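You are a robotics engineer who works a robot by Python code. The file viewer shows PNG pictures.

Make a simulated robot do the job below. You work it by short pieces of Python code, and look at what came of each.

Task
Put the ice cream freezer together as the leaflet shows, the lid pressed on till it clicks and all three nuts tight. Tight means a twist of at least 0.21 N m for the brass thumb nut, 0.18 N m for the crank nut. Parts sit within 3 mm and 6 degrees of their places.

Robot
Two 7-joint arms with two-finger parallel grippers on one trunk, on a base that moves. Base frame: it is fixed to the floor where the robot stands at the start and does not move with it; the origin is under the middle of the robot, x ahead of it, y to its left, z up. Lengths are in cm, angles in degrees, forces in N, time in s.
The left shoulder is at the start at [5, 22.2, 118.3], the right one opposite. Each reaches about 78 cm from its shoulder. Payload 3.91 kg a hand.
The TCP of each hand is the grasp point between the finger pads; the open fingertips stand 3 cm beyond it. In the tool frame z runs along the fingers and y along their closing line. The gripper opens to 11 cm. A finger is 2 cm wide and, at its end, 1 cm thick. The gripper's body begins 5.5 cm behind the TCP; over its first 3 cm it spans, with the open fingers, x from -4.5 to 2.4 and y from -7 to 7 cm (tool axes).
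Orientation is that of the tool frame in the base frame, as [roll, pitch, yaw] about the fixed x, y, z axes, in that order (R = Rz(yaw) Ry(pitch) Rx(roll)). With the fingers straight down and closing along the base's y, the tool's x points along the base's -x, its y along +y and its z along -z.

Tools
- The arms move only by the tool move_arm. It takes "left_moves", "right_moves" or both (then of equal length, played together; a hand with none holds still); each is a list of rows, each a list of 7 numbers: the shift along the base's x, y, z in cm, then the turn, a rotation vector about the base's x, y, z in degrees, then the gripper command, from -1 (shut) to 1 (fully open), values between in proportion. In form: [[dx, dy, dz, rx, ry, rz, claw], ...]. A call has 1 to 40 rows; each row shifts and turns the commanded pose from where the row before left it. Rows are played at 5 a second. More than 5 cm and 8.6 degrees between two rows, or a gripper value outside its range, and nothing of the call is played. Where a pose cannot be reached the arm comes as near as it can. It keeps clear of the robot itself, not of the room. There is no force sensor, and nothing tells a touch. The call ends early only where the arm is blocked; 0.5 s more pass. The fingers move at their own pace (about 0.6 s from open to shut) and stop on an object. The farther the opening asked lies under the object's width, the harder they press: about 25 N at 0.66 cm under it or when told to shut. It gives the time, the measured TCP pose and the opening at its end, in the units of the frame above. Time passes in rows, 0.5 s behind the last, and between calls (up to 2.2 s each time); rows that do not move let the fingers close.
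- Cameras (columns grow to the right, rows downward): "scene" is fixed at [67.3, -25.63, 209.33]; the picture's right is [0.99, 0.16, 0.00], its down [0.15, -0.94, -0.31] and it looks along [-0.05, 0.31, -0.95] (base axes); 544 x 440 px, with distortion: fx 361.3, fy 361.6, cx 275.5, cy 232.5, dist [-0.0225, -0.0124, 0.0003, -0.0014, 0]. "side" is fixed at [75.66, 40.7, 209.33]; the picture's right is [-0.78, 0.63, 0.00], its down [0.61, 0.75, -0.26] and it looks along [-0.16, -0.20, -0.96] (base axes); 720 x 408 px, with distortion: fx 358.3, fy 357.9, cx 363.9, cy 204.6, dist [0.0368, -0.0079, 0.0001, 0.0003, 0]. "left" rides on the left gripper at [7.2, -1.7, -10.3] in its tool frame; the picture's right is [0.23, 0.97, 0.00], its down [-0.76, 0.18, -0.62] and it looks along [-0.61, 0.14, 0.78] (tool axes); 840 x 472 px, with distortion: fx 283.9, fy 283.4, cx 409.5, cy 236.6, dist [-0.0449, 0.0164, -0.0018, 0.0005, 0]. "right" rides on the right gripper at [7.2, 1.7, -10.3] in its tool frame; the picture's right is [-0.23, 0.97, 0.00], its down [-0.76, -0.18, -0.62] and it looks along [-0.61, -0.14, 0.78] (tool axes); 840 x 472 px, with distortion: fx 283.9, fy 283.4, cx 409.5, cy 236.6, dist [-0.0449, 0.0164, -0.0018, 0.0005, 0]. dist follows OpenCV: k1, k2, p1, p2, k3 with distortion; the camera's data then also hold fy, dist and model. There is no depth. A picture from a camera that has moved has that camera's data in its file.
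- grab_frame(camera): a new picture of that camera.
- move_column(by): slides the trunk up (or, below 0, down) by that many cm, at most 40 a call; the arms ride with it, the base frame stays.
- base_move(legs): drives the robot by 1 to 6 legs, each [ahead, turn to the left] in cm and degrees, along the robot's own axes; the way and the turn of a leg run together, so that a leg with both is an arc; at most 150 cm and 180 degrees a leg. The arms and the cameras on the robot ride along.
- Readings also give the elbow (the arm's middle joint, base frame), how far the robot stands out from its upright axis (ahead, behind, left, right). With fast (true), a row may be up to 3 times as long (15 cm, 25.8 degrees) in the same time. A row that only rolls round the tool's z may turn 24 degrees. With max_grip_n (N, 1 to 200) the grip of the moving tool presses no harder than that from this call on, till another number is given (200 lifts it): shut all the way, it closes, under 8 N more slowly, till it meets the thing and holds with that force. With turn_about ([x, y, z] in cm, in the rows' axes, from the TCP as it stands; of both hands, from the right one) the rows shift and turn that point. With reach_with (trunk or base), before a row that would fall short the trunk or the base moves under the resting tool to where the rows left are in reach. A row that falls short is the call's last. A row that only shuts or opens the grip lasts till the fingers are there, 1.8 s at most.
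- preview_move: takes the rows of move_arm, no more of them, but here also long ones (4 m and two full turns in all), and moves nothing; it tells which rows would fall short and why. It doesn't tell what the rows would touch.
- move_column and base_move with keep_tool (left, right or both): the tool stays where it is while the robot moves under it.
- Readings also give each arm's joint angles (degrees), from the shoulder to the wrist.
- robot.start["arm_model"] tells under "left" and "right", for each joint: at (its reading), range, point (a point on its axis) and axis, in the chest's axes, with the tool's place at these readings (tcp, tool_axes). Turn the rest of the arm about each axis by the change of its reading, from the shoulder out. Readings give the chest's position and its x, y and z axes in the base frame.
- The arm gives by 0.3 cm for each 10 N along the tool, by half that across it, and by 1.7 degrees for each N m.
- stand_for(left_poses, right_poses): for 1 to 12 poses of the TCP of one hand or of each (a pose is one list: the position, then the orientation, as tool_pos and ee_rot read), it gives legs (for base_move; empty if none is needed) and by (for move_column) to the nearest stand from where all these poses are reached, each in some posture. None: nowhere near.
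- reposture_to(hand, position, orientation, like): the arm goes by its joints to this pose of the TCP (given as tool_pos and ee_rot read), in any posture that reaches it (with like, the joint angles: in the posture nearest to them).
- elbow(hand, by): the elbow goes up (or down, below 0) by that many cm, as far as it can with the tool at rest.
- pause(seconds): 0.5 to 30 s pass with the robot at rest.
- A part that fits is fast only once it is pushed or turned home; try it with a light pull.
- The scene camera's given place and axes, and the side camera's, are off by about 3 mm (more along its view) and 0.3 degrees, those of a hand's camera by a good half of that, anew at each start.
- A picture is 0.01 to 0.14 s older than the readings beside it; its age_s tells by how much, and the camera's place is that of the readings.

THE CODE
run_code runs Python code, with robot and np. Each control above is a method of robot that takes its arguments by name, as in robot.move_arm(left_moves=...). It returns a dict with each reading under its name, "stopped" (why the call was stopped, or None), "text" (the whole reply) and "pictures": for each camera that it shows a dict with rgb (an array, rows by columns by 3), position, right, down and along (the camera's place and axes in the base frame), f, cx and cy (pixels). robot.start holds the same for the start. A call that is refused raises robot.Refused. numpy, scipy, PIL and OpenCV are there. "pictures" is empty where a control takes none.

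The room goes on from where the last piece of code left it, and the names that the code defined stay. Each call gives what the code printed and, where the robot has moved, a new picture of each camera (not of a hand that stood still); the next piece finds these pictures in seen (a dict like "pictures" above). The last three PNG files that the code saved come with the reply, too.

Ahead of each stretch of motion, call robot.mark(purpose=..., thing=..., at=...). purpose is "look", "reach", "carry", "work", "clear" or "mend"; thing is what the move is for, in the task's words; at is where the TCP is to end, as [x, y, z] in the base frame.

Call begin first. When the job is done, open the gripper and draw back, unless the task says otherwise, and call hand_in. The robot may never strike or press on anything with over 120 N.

Request:
begin()

```text
The code runs in /workdir/runs/start0.
t: 0.0
left_tool_pos: [32.69, 23.77, 133.03]
left_ee_rot: [-179.9, 0.0, -180.0]
left_grip_width: 11.01
left_joint angles: [-9.9, 141.8, 46.0, 92.1, -34.8, 107.0, -142.1]
left_elbow: [10.62, 39.67, 142.01]
right_tool_pos: [32.34, -10.86, 125.66]
right_ee_rot: [179.8, 0.0, 179.9]
right_grip_width: 11.04
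right_joint angles: [118.4, 31.6, -70.4, 103.0, -55.4, 115.2, -96.3]
right_elbow: [27.85, -36.24, 131.33]
trunk travel left (down, up): [-42.5, 5.7]
robot x, y, heading: [0.09, 0.01, 0.1]
stands out: [37.4, 29.3, 47.0, 42.9]
chest position: [-0.08, -0.03, 118.43]
chest axes: [[1.0, 0.0, 0.0], [0.0, 1.0, 0.0], [0.0, 0.0, 1.0]]
at 0 s; pictures: scene, right, left, side
```

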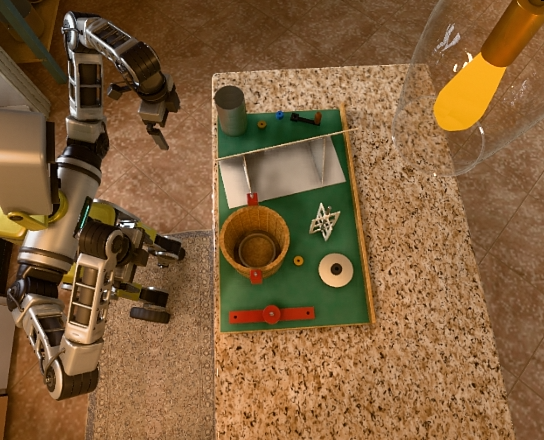

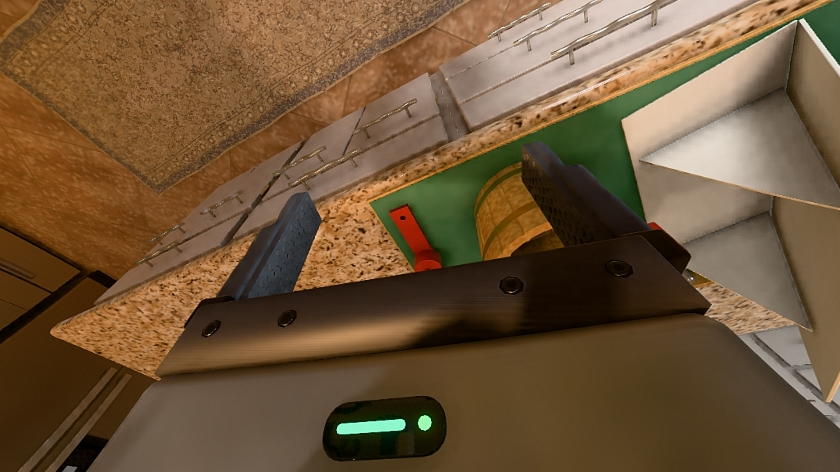

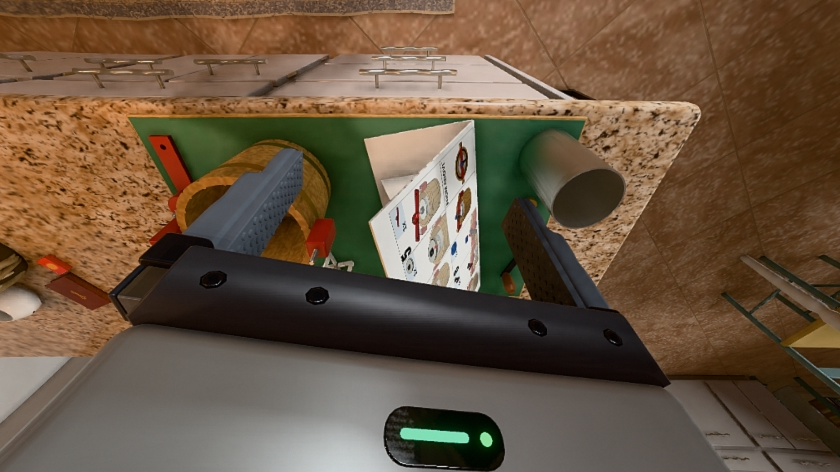

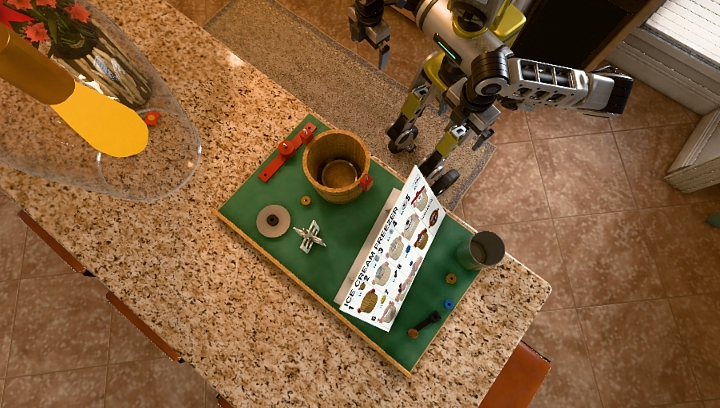

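```python
import numpy as np, cv2, os
from PIL import Image
print(robot.start.keys())
P=robot.start['pictures']
for k,v in P.items():
    print(k,{a:(b if a!='rgb' else b.shape) for a,b in v.items()})
print(robot.start['arm_model'])
def crop(img,x0,y0,x1,y1,s,name):
    c=img[y0:y1,x0:x1]
    c=cv2.resize(c,None,fx=s,fy=s,interpolation=cv2.INTER_CUBIC)
    Image.fromarray(c).save(name)
crop(P['side']['rgb'],320,150,520,350,5,'a.png')
crop(P['scene']['rgb'],200,70,400,340,4,'b.png')
crop(P['left']['rgb'],350,100,650,320,4,'c.png')
print(os.listdir('.'))
```

```text
dict_keys(['stopped', 'text', 't', 'left_tool_pos', 'left_ee_rot', 'left_grip_width', 'left_joint angles', 'left_elbow', 'right_tool_pos', 'right_ee_rot', 'right_grip_width', 'right_joint angles', 'right_elbow', 'trunk travel left (down, up)', 'robot x, y, heading', 'stands out', 'chest position', 'chest axes', 'pictures', 'arm_model'])
scene {'position': array([ 67.3 , -25.63, 209.33]), 'right': array([0.9874, 0.1585, 0.    ]), 'down': array([ 0.1507, -0.9389, -0.3096]), 'along': array([-0.0491,  0.3057, -0.9509]), 'f': 361.3, 'cx': 275.5, 'cy': 232.5, 'fy': 361.6, 'dist': array([-0.0225, -0.0124,  0.0003, -0.0014,  0.    ]), 'model': 'radial', 'age_s': 0.042, 'rgb': (440, 544, 3)}
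right {'position': array([ 25.03,  -9.32, 136.05]), 'right': array([0.2268, 0.974 , 0.0015]), 'down': array([ 0.7612, -0.1782,  0.6236]), 'along': array([ 0.6076, -0.1403, -0.7818]), 'f': 283.9, 'cx': 409.5, 'cy': 236.6, 'fy': 283.4, 'dist': array([-0.0449,  0.0164, -0.0018,  0.0005,  0.    ]), 'model': 'radial', 'age_s': 0.049, 'rgb': (472, 840, 3)}
left {'position': array([ 25.4 ,  22.17, 143.42]), 'right': array([-2.267e-01,  9.740e-01, -3.000e-04]), 'down': array([0.7615, 0.1775, 0.6234]), 'along': array([ 0.6072,  0.1411, -0.7819]), 'f': 283.9, 'cx': 409.5, 'cy': 236.6, 'fy': 283.4, 'dist': array([-0.0449,  0.0164, -0.0018,  0.0005,  0.    ]), 'model': 'radial', 'age_s': 0.021, 'rgb': (472, 840, 3)}
side {'position': array([ 75.66,  40.7 , 209.33]), 'right': array([-0.7789,  0.6272,  0.    ]), 'down': array([ 0.6051,  0.7515, -0.2629]), 'along': array([-0.1649, -0.2048, -0.9648]), 'f': 358.3, 'cx': 363.9, 'cy': 204.6, 'fy': 357.9, 'dist': array([ 0.0368, -0.0079,  0.0001,  0.0003,  0.    ]), 'model': 'radial', 'age_s': 0.089, 'rgb': (408, 720, 3)}
{'left': {'at': [-9.86, 141.78, 46.04, 92.07, -34.84, 106.95, -142.07], 'range': [[-66.0, 170.0], [-23.0, 147.0], [-147.0, 147.0], [2.0, 144.0], [-164.0, 164.0], [-115.0, 115.0], [-172.0, 172.0]], 'point': [[5.0, 15.78, 0.0], [5.0, 22.22, 0.0], [6.2, 27.75, 6.91], [10.52, 39.51, 23.67], [17.8, 35.29, 27.93], [32.59, 23.78, 33.65], [32.59, 23.78, 28.15]], 'axis': [[0.0, -1.0, 0.0], [0.9852, 0.0, -0.1712], [-0.1345, -0.6187, -0.774], [0.6356, 0.5454, -0.5464], [-0.7548, 0.5875, -0.2917], [0.6142, 0.7892, 0.0001], [-0.0001, 0.0, 1.0]], 'slides': [False, False, False, False, False, False, False], 'tcp': [32.59, 23.78, 14.65], 'tool_axes': [[-1.0, -0.0006, -0.0001], [-0.0006, 1.0, 0.0], [0.0001, 0.0, -1.0]]}, 'right': {'at': [118.42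, 31.64, -70.36, 102.96, -55.4, 115.16, -96.32], 'range': [[-66.0, 170.0], [-23.0, 147.0], [-147.0, 147.0], [2.0, 144.0], [-164.0, 164.0], [-115.0, 115.0], [-172.0, 172.0]], 'point': [[5.0, -15.78, 0.0], [5.0, -22.22, 0.0], [11.68, -26.91, 3.62], [27.83, -36.23, 13.12], [30.33, -28.61, 18.08], [32.28, -11.0, 26.43], [32.29, -11.0, 20.93]], 'axis': [[0.0, -1.0, 0.0], [0.4759, 0.0, -0.8795], [0.7487, -0.5246, 0.4052], [-0.6033, -0.2862, 0.7444], [0.0996, 0.899, 0.4264], [-0.9939, 0.1103, -0.0003], [0.0004, 0.0013, -1.0]], 'slides': [False, False, False, False, False, False, False], 'tcp': [32.29, -10.98, 7.43], 'tool_axes': [[-1.0, 0.0002, -0.0004], [0.0002, 1.0, 0.0013], [0.0004, 0.0013, -1.0]]}}
['now.json', '.link', '.new', 'a.png', '.mark', 'c.png', '.shown', 'printed.txt', 'pics', 'b.png']
at 0 s; pictures: a.png, b.png, c.png
```

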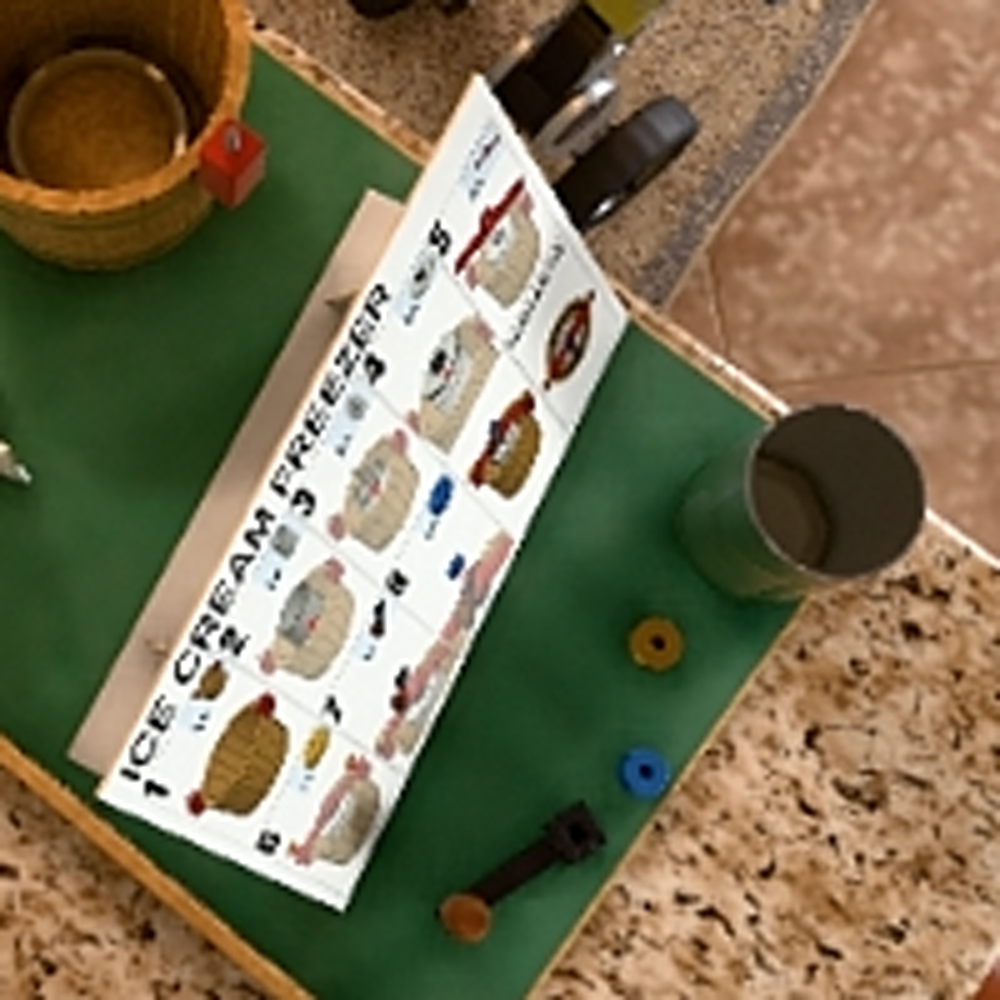

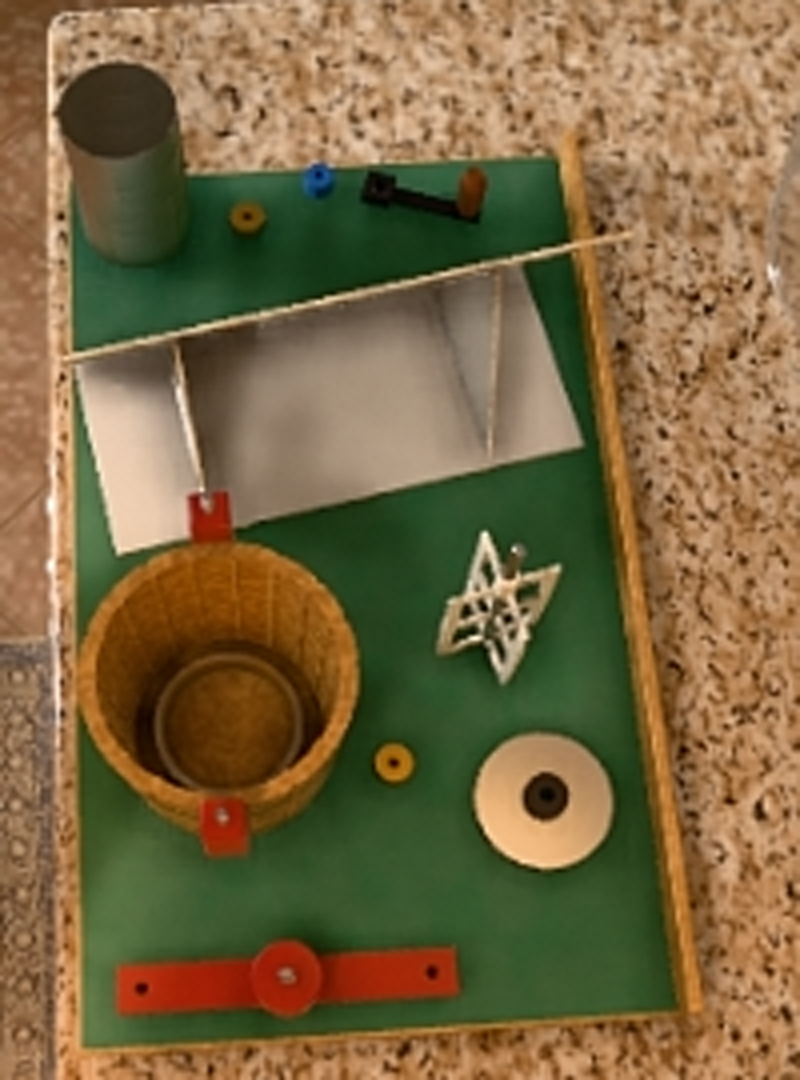

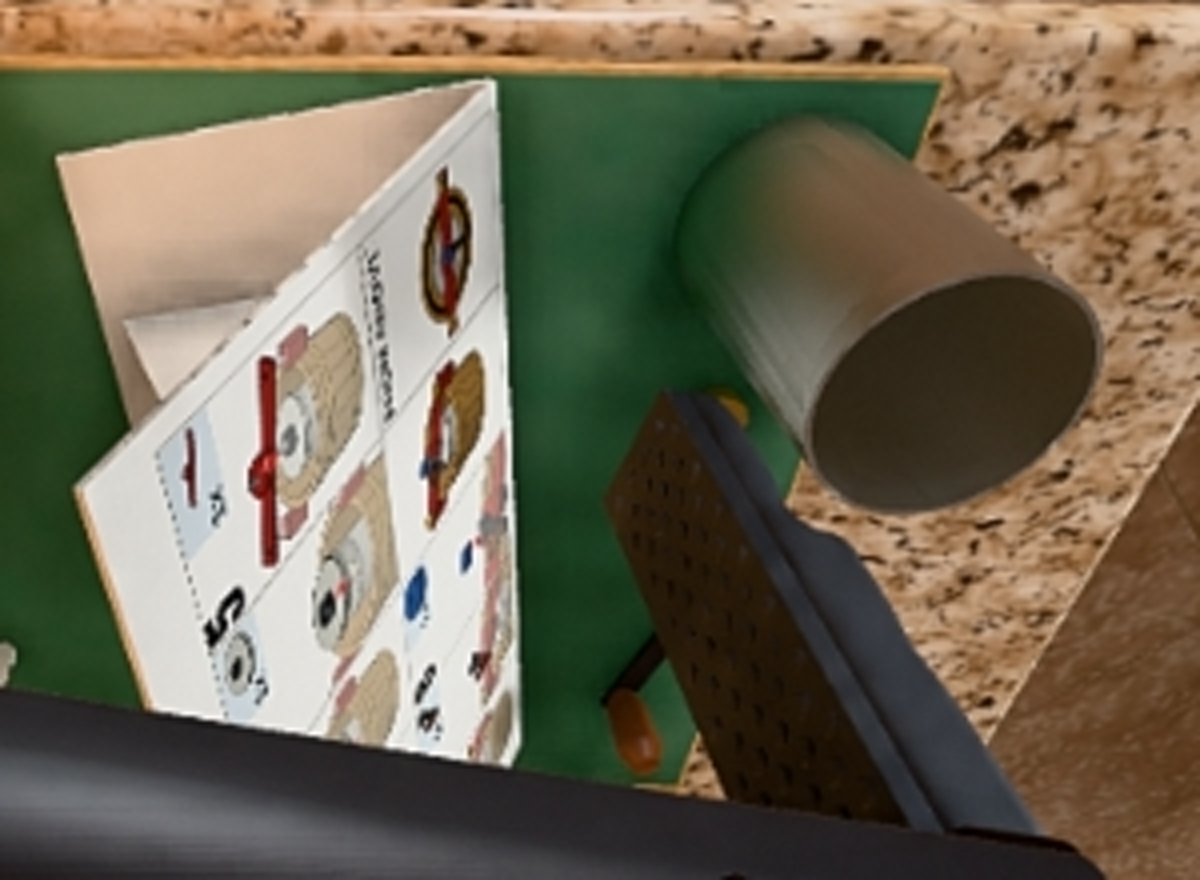

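```python
from scipy.spatial.transform import Rotation as Rot
from scipy.optimize import least_squares
def Kof(c): return np.array([[c['f'],0,c['cx']],[0,c.get('fy',c['f']),c['cy']],[0,0,1.]])
def Rof(c):
    R=np.array([c['right'],c['down'],c['along']],float)
    u,s,vt=np.linalg.svd(R); return u@vt
def proj(c,pts):
    pts=np.atleast_2d(np.array(pts,float))
    q=(pts-c['position'])@Rof(c).T
    x=q[:,0]/q[:,2]; y=q[:,1]/q[:,2]
    k1,k2,p1,p2,k3=c['dist']; r2=x*x+y*y
    g=1+k1*r2+k2*r2**2+k3*r2**3
    xd=x*g+2*p1*x*y+p2*(r2+2*x*x); yd=y*g+p1*(r2+2*y*y)+2*p2*x*y
    return np.stack([c['f']*xd+c['cx'],c.get('fy',c['f'])*yd+c['cy']],1)
def ray(c,uv):
    uv=np.array(uv,float).reshape(-1,1,2)
    n=cv2.undistortPointsIter(uv,Kof(c),np.array(c['dist'],float),None,None,(cv2.TERM_CRITERIA_COUNT|cv2.TERM_CRITERIA_EPS,100,1e-10)).reshape(-1,2)
    d=np.c_[n,np.ones(len(n))]@Rof(c)
    return d/np.linalg.norm(d,axis=1,keepdims=True)
def onz(c,uv,z):
    d=ray(c,uv); t=(z-c['position'][2])/d[:,2]
    return c['position']+d*t[:,None]
def tri(obs):
    A=np.zeros((3,3));b=np.zeros(3)
    for c,uv in obs:
        d=ray(c,uv)[0]; M=np.eye(3)-np.outer(d,d); A+=M; b+=M@c['position']
    p=np.linalg.solve(A,b)
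    return p,[np.round(proj(c,p)[0]-uv,1) for c,uv in obs]
def view(c,x0,y0,x1,y1,s,name,pts=None,lines=None,grid=None,gain=1.0,gamma=1.0):
    img=c['rgb'] if isinstance(c,dict) else c
    x0=max(0,int(x0));y0=max(0,int(y0));x1=min(img.shape[1],int(x1));y1=min(img.shape[0],int(y1))
    im=img[y0:y1,x0:x1].astype(np.float32)
    im=255*np.clip(im*gain/255,0,1)**gamma
    im=np.clip(cv2.resize(im,None,fx=s,fy=s,interpolation=cv2.INTER_CUBIC),0,255).astype(np.uint8).copy()
    T=lambda u:((np.array(u,float)-[x0,y0]+0.5)*s-0.5)
    if grid:
        for u in range((x0//grid+1)*grid,x1,grid):
            X=int(round(T([u,0])[0])); cv2.line(im,(X,0),(X,8),(0,255,255),1); cv2.putText(im,str(u),(X-12,20),0,0.4,(0,255,255),1)
        for v in range((y0//grid+1)*grid,y1,grid):
            Y=int(round(T([0,v])[1])); cv2.line(im,(0,Y),(8,Y),(0,255,255),1); cv2.putText(im,str(v),(10,Y+4),0,0.4,(0,255,255),1)
    if pts is not None:
        for u in np.atleast_2d(pts):
            q=T(u); cv2.drawMarker(im,(int(round(q[0])),int(round(q[1]))),(0,255,255),cv2.MARKER_CROSS,9,1)
    if lines is not None:
        for L in lines:
            q=np.round(T(L)*16).astype(np.int32); cv2.polylines(im,[q],False,(0,255,255),1,cv2.LINE_AA,4)
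    if name: Image.fromarray(im).save(name)
    return im
def unv(x0,y0,s,X,Y): return np.array([(X+0.5)/s-0.5+x0,(Y+0.5)/s-0.5+y0])
def circ(cen,r,n=60):
    a=np.linspace(0,2*np.pi,n+1); return np.array(cen)+np.c_[r*np.cos(a),r*np.sin(a),0*a]
S=P['scene'];D=P['side'];L0=P['left'];R0=P['right']
# averaged frames
def avg(cam,n=8):
    fs=[robot.grab_frame(camera=cam)['pictures'][cam] for i in range(n)]
    c=dict(fs[-1]); c['rgb']=np.round(np.mean([f['rgb'].astype(float) for f in fs],0)).astype(np.uint8); return c
S=avg('scene',4);D=avg('side',4)
view(D,200,100,400,280,6,'a.png',grid=10)
view(S,210,180,380,340,6,'b.png',grid=10)
view(S,205,75,365,180,7,'c.png',grid=10)
```

```text
at 0 s; pictures: a.png, b.png, c.png
```

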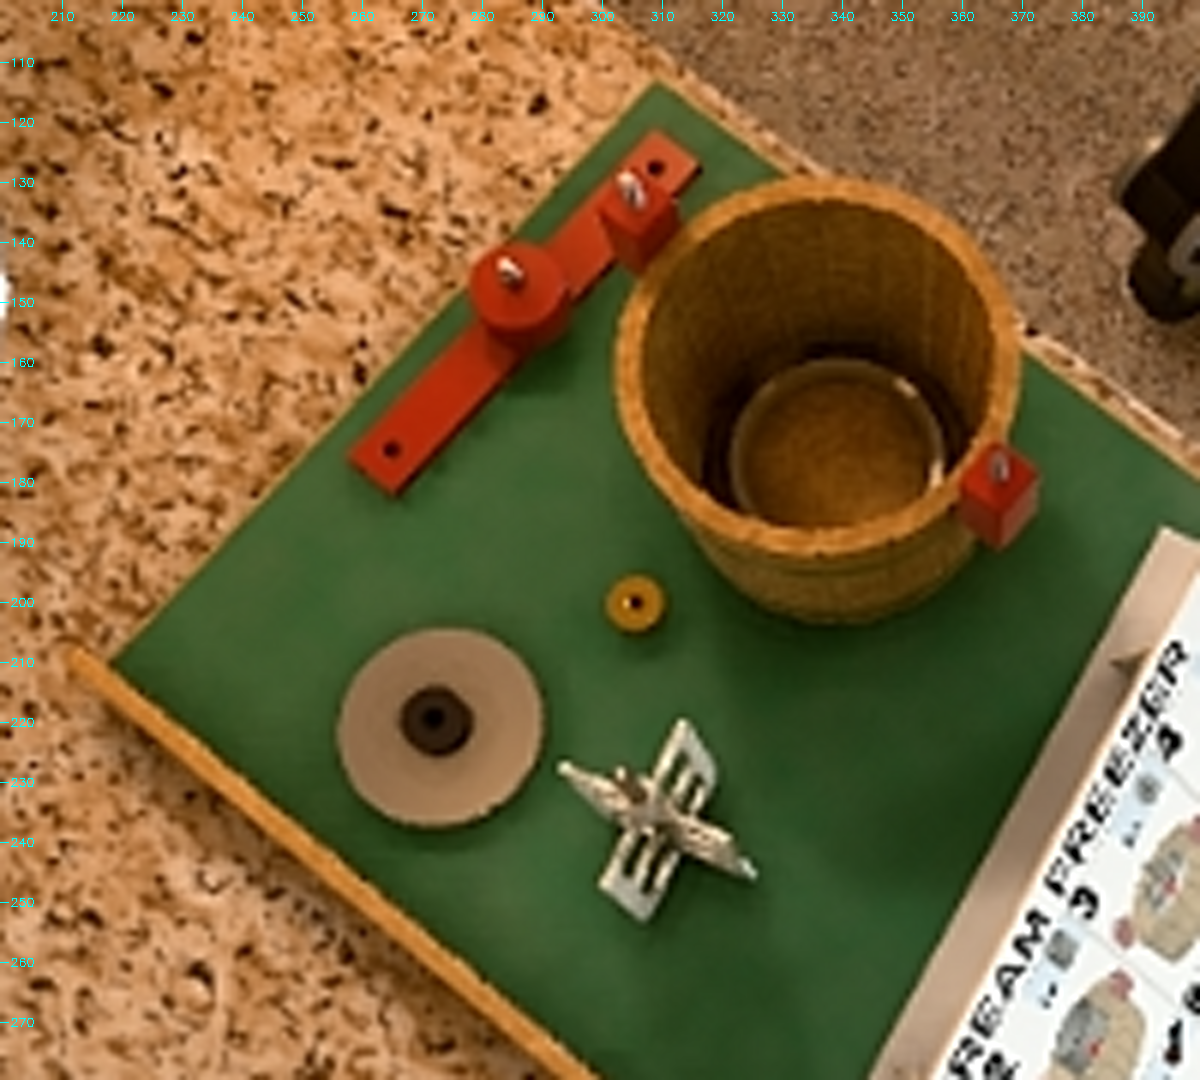

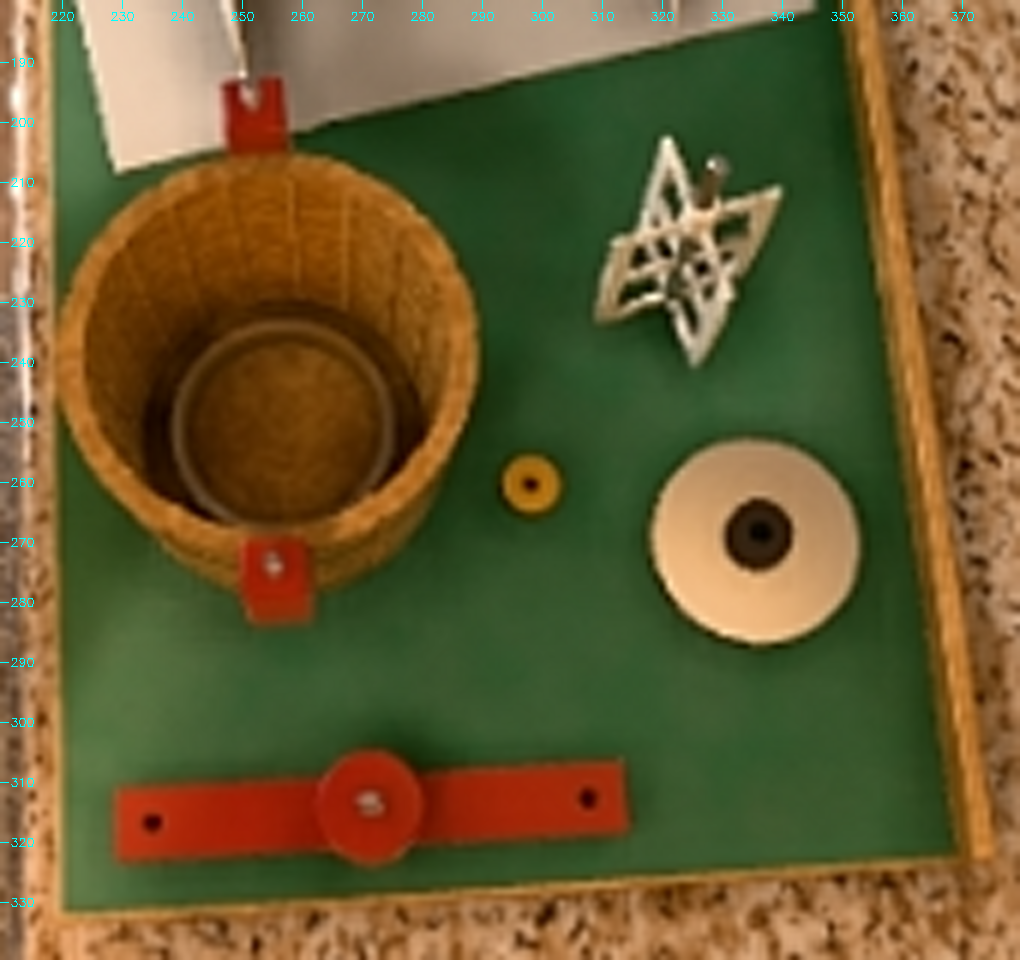

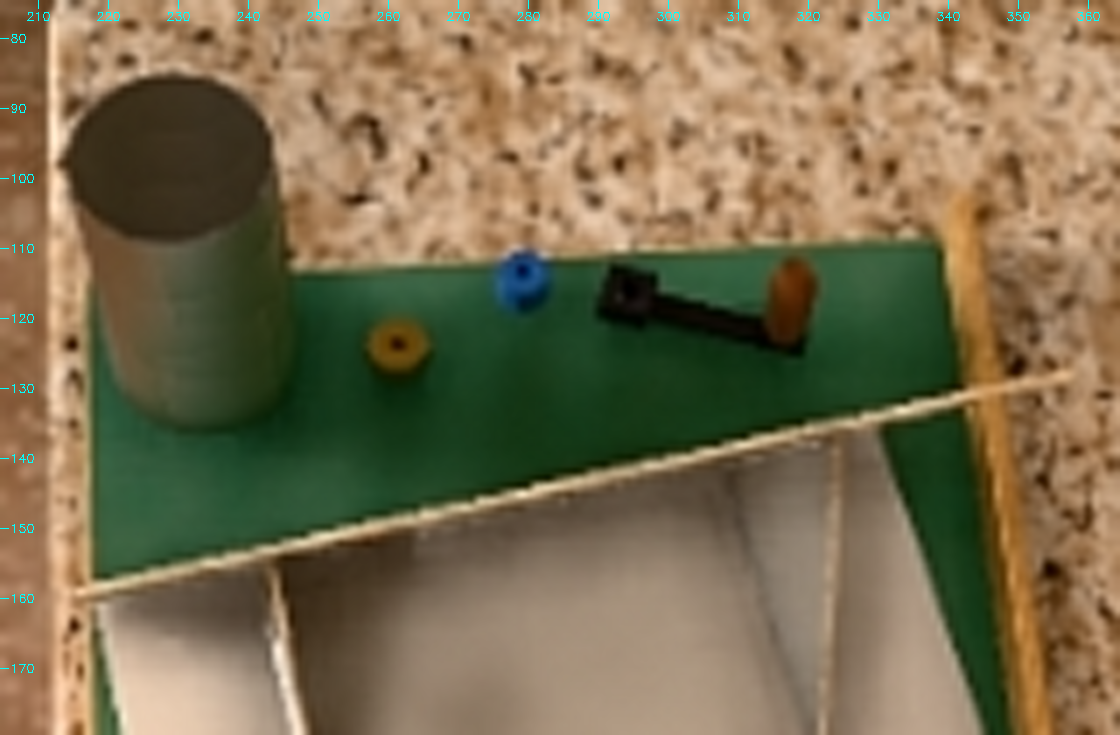

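```python
np.set_printoptions(precision=2,suppress=True,linewidth=150)
a=lambda X,Y:unv(200,100,6,X,Y); b=lambda X,Y:unv(210,180,6,X,Y); c_=lambda X,Y:unv(205,75,7,X,Y); d=lambda X,Y:unv(320,150,5,X,Y); l=lambda X,Y:unv(350,100,4,X,Y)
pairs={
'frameHoleNear':(b(152,822),a(655,167)),
'frameHoleFar':(b(588,798),a(392,449)),
'frameStudTop':(b(370,801),a(507,266)),
'studR top':(b(273,562),a(627,182)),
'studL top':(b(250,88),a(998,460)),
'nut1':(b(530,484),a(635,603)),
'lid hole':(b(761,532),a(433,717)),
'dasher top':(b(716,165),a(622,773)),
'tray corner nr':(b(62,912),a(657,82)),
'tray corner fr':(b(958,857),a(112,662)),
'nut2':(c_(398,344),d(658,641)),
'blue':(c_(522,271),d(646,771)),
'crank hole':(c_(629,291),d(578,830)),
'crank knob':(c_(794,275),d(466,918)),
'can top':(c_(172,157),d(836,492)),
'leaf top near':(c_(76,595),d(478,75)),
'leaf top far':(c_(1072,377),d(100,797)),
'bucket top':(b(268,350),a(818,367)),
'bucket ring':(b(284,428),a(838,460)),
}
G={}
for k,(u,v) in pairs.items():
    p,e=tri([(S,u),(D,v)]); G[k]=p; print(k,p,e)
print(tri([(D,d(628,316)),(L0,l(493,82))]))
print(tri([(D,d(478,75)),(L0,l(78,487))]))
print(tri([(D,d(346,910)),(L0,l(520,750))]))
```

```text
frameHoleNear [ 53.36 -17.85  94.4 ] [array([0.3, 0.1]), array([ 0.2, -0.1])]
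frameHoleFar [ 75.48 -13.05  94.36] [array([0.1, 0. ]), array([ 0.1, -0. ])]
frameStudTop [ 64.41 -15.48  99.61] [array([0.1, 0. ]), array([ 0.1, -0. ])]
studR top [ 58.96  -7.42 115.28] [array([0.2, 0.1]), array([ 0.1, -0.1])]
studL top [ 53.94  14.74 115.32] [array([0.3, 0.1]), array([ 0.3, -0.2])]
nut1 [70.17  2.98 94.74] [array([0.2, 0.1]), array([ 0.2, -0.1])]
lid hole [82.54  1.9  96.5 ] [array([-0., -0.]), array([-0.,  0.])]
dasher top [ 76.29  15.21 113.31] [array([0.2, 0. ]), array([ 0.2, -0.1])]
tray corner nr [ 49.55 -23.    92.99] [array([0.6, 0.2]), array([ 0.4, -0.3])]
tray corner fr [ 94.86 -12.9   93.33] [array([-0.6, -0.1]), array([-0.5,  0.2])]
nut2 [49.68 52.   95.04] [array([0.2, 0.1]), array([ 0.3, -0.2])]
blue [55.55 57.23 95.46] [array([0.4, 0.2]), array([ 0.5, -0.3])]
crank hole [61.18 57.23 95.05] [array([0., 0.]), array([ 0., -0.])]
crank knob [69.83 56.14 99.72] [array([0.6, 0.2]), array([ 0.6, -0.4])]
can top [ 39.62  50.74 109.43] [array([0.5, 0.2]), array([ 0.5, -0.3])]
leaf top near [ 42.73  21.65 119.76] [array([0., 0.]), array([ 0., -0.])]
leaf top far [ 81.16  38.23 119.64] [array([-0., -0.]), array([-0.,  0.])]
bucket top [ 56.5    3.78 109.72] [array([0.4, 0.1]), array([ 0.4, -0.2])]
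bucket ring [56.48  3.71 95.74] [array([0., 0.]), array([ 0., -0.])]
(array([36.83, 35.47, 94.52]), [array([0.6, 0.2]), array([-1.2,  0.3])])
(array([ 42.75,  21.82, 119.84]), [array([0.4, 0.4]), array([-1.5,  0.1])])
(array([75.07, 52.02, 95.02]), [array([0.3, 0.1]), array([-0.4,  0. ])])
at 0 s; pictures: none, as the robot has not moved
```

```python
TLf=np.array([81.16,38.23,119.7]);TRf=np.array([42.74,21.72,119.8]);BRf=np.array([36.83,35.47,94.52]);BLf=TLf+BRf-TRf
def rect(c,W=1500,H=1050,corners=None):
    TL,TR,BL=corners if corners is not None else (TLf,TRf,BLf)
    u,v=np.meshgrid(np.linspace(-0.02,1.02,W),np.linspace(-0.02,1.02,H))
    pts=TL+u[...,None]*(TR-TL)+v[...,None]*(BL-TL)
    m=proj(c,pts.reshape(-1,3)).reshape(H,W,2).astype(np.float32)
    return cv2.remap(c['rgb'],m[...,0],m[...,1],cv2.INTER_LANCZOS4)
D=avg('side',12);L0=avg('left',6)
Image.fromarray(rect(D)).save('a.png');Image.fromarray(rect(L0)).save('b.png')
print(np.linalg.norm(TRf-TLf),np.linalg.norm(BRf-TRf))
```

```text
41.81729905194739 29.378036013321246
at 0 s; pictures: a.png, b.png
```

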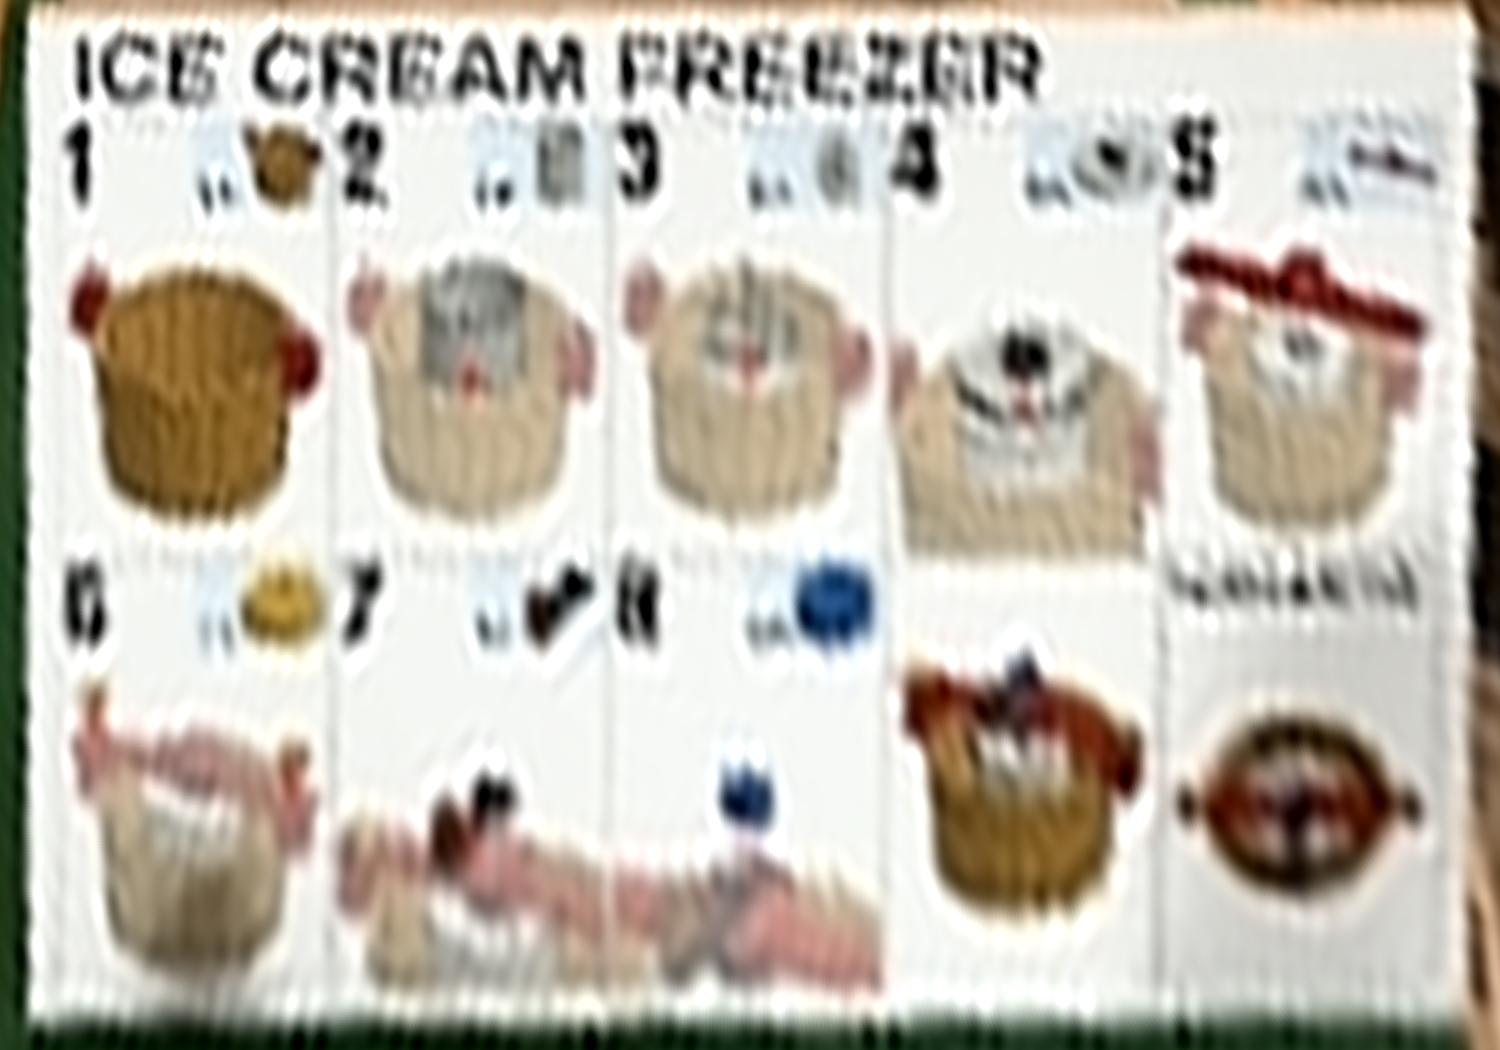

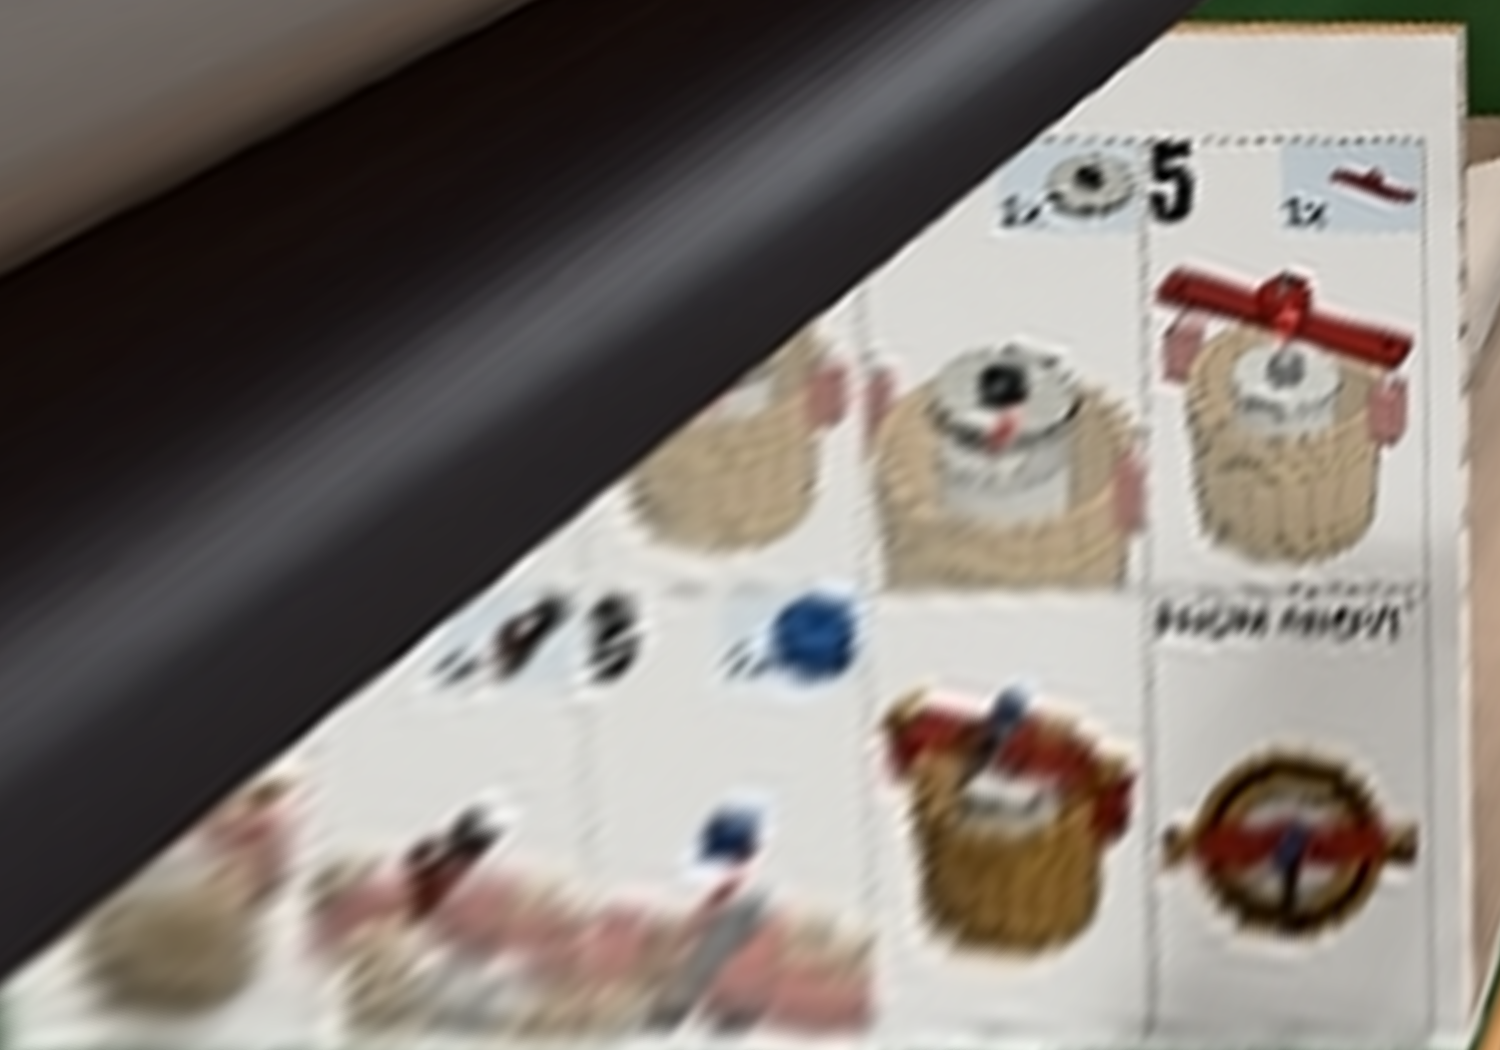

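```python
view(S,0,0,260,440,2.5,'a.png',grid=20,gamma=0.7)
view(D,320,0,660,260,3.5,'b.png',grid=20,gamma=0.7)
view(R0,0,0,840,472,1.6,'c.png',grid=40,gamma=0.7)
print(onz(S,[[212,75],[214,200],[215,430],[427,64],[510,430]],92))
for nm,p in [('lid',[82.5,1.9,97]),('dasher',[76.3,15.2,113]),('can',[39.6,50.7,108]),('crank',[65,57,96]),('bucket',[56.5,3.7,125])]:
    for h in ['left','right']:
        try:
            r=robot.stand_for(**{h+'_poses':[p+[180,0,180]]}); print(nm,h,r['text'] if isinstance(r,dict) else r)
        except Exception as e: print(nm,h,e)
```

```text
[[ 25.67  73.52  92.  ]
 [ 37.97  20.53  92.  ]
 [ 53.45 -50.52  92.  ]
 [110.99  93.38  92.  ]
 [139.74 -37.6   92.  ]]
lid left legs: [[0.0, -56.3], [27.04, 0.0], [0.0, -3.7]]
by: 0.0
lid right legs: [[0.0, -56.3], [27.04, 0.0], [0.0, 146.3]]
by: 0.0
dasher left legs: [[7.5, 0.0], [0.0, -60.0]]
by: 0.0
dasher right legs: [[7.5, 0.0], [0.0, 90.0]]
by: 0.0
can left legs: []
by: 0.0
can right legs: [[0.0, -90.0], [-45.0, 0.0], [0.0, 90.0]]
by: 0.0
crank left legs: [[0.0, -90.0], [-37.5, 0.0], [0.0, 30.0]]
by: 0.0
crank right legs: [[0.0, -90.0], [-45.0, 0.0], [0.0, 150.0]]
by: 0.0
bucket left legs: [[0.0, -45.0], [10.61, 0.0], [0.0, 30.0]]
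by: 0.0
bucket right legs: [[7.5, 0.0], [0.0, 30.0]]
by: 0.0
at 0 s; pictures: scene, side, a.png, b.png, c.png
```

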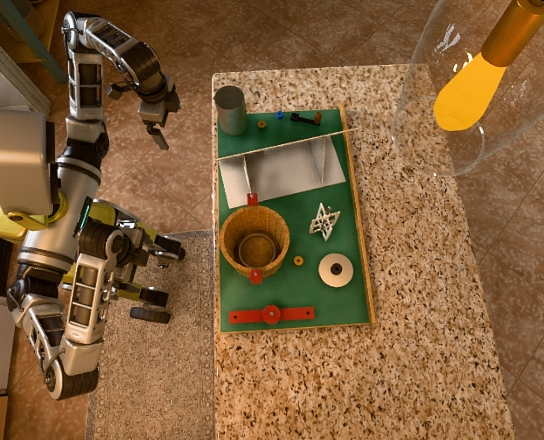

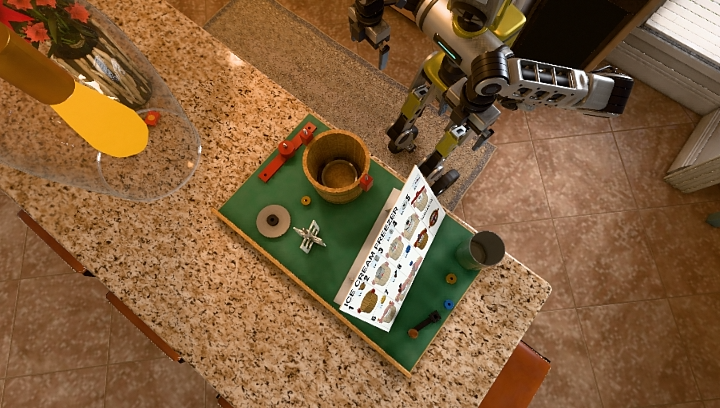

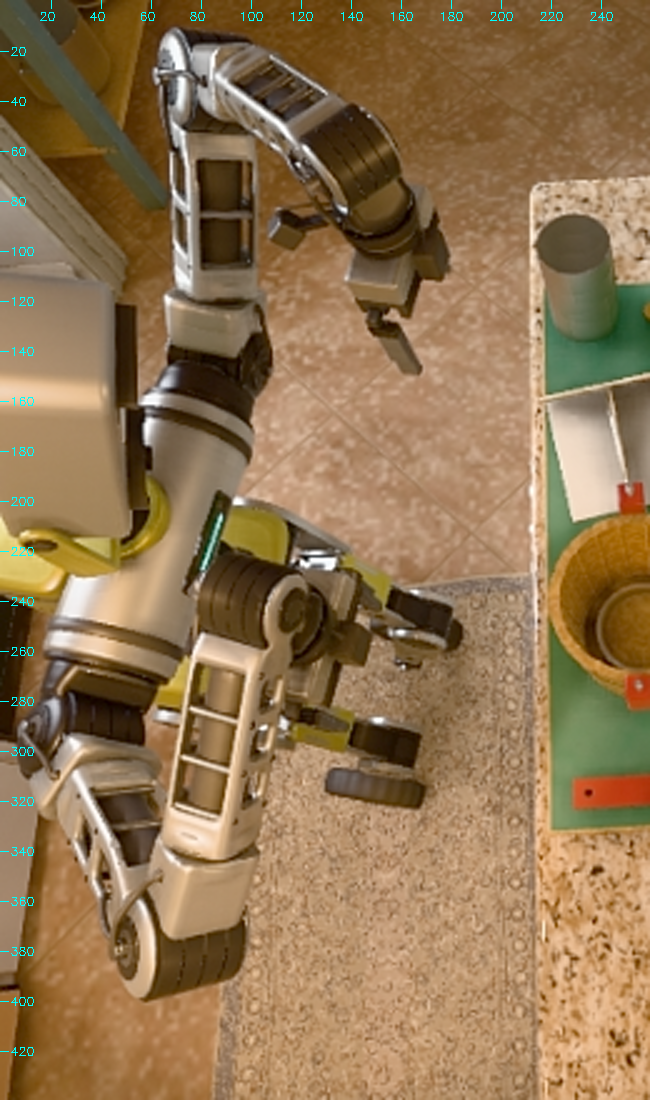

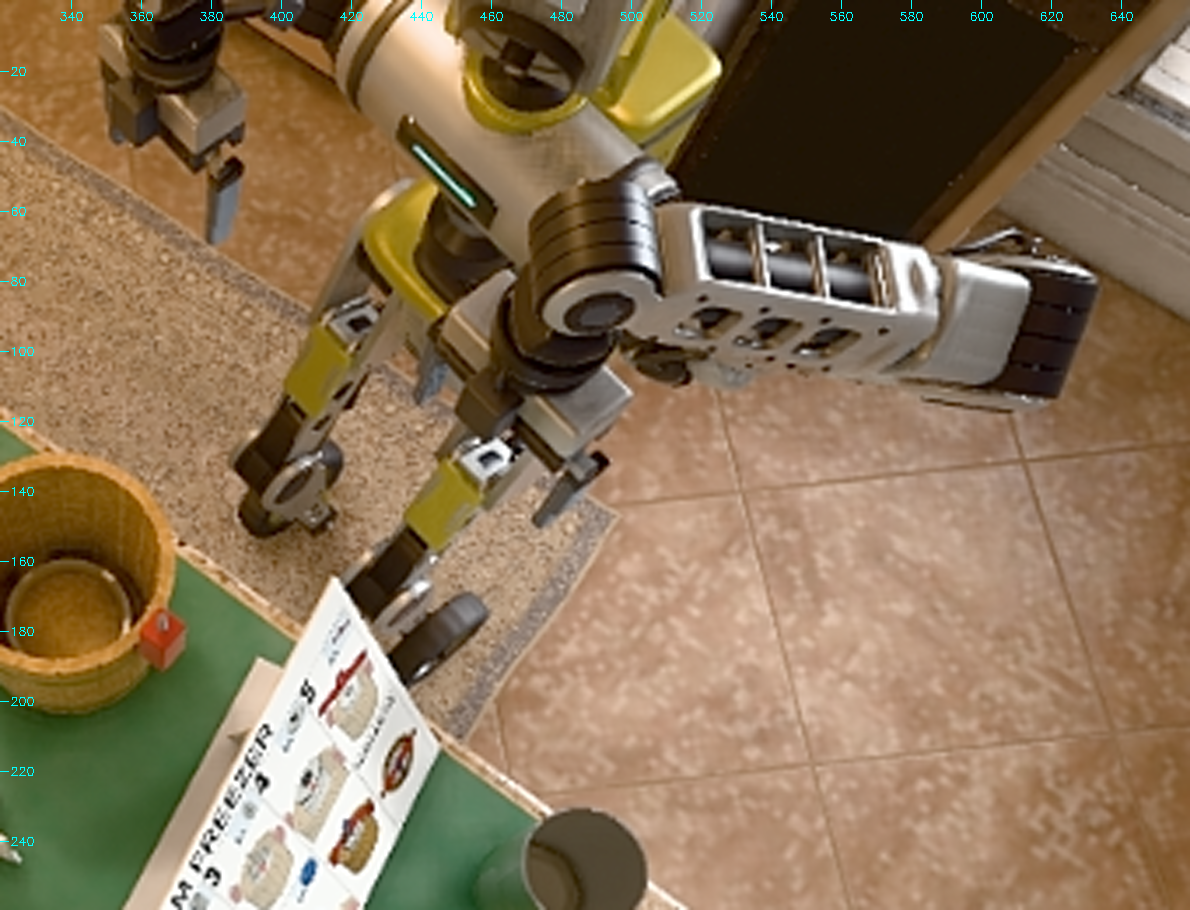

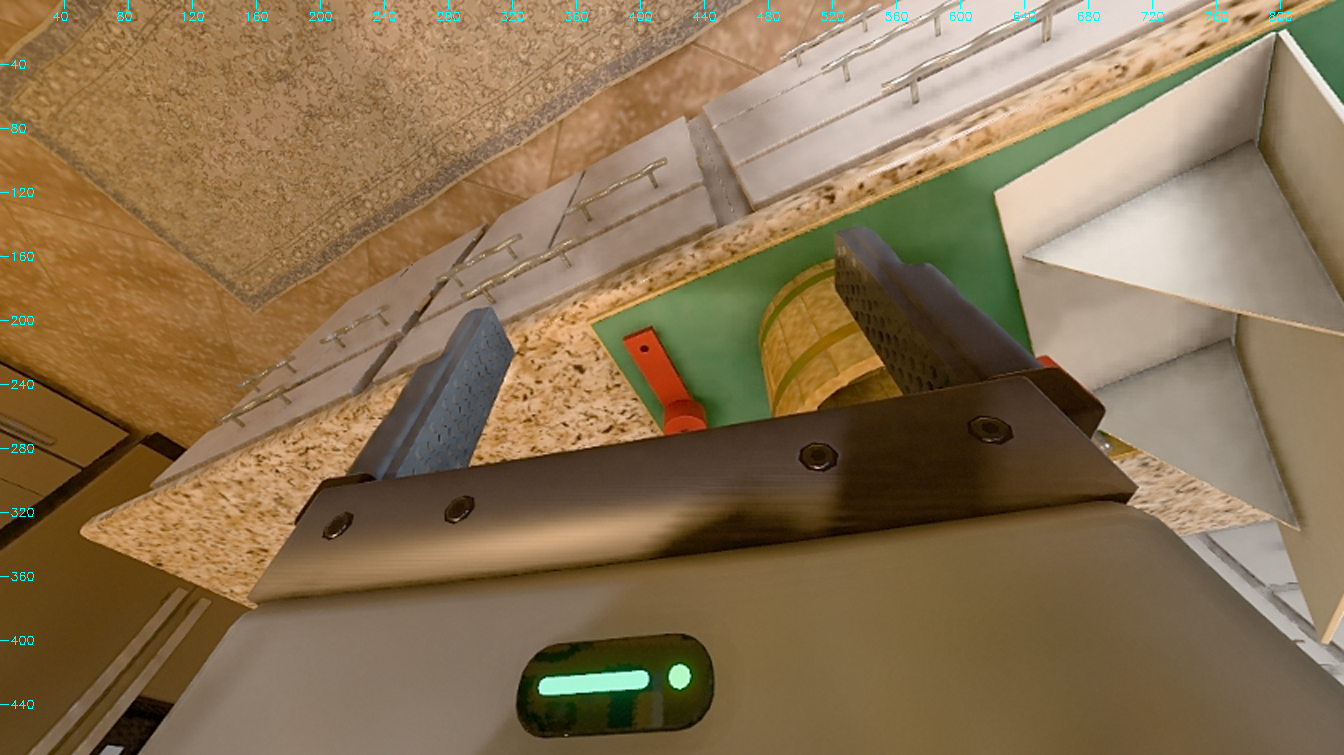

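```python
sa=lambda X,Y:unv(0,0,2.5,X,Y); db=lambda X,Y:unv(320,0,3.5,X,Y); rc=lambda X,Y:unv(0,0,1.6,X,Y)
print('rwheel front',onz(S,sa(425,795),8),'back',onz(S,sa(327,778),8))
print('lwheel',onz(S,sa(462,630),8), onz(D,db(487,605),8),onz(D,db(400,680),8))
print('rwheel D',onz(D,db(250,525),8))
print('rknee',tri([(S,sa(418,745)),(D,db(245,465))]))
print('r lower',tri([(S,sa(345,730)),(D,db(300,405))]))
U=np.array([0.976,0.218,0]);V=np.array([-0.218,0.976,0])
# counter edge
for z in [90,92,93]:
    q=onz(S,[[212,75],[214,200],[215,430]],z);print(z,q@U,q@V)
view(L0,0,0,840,236,2,'a.png',grid=40,gamma=0.8)
```

```text
rwheel front [[  7.7  -18.26   8.  ]] back [[-14.53 -18.21   8.  ]]
lwheel [[ 6.97 19.3   8.  ]] [[-15.17  17.94   8.  ]] [[ 5.2  18.66  8.  ]]
rwheel D [[  6.69 -18.65   8.  ]]
rknee (array([ 17.97, -12.01,  54.77]), [array([-0.8, -0.3]), array([-0.6,  0.4])])
r lower (array([  8.07, -12.17,  60.43]), [array([1.1, 0.3]), array([ 0.8, -0.7])])
90 [40.76 41.22 40.83] [ 67.96  12.64 -61.32]
92 [41.08 41.54 41.16] [ 66.16  11.76 -60.96]
93 [41.24 41.69 41.32] [ 65.26  11.32 -60.78]
at 0 s; pictures: a.png
```

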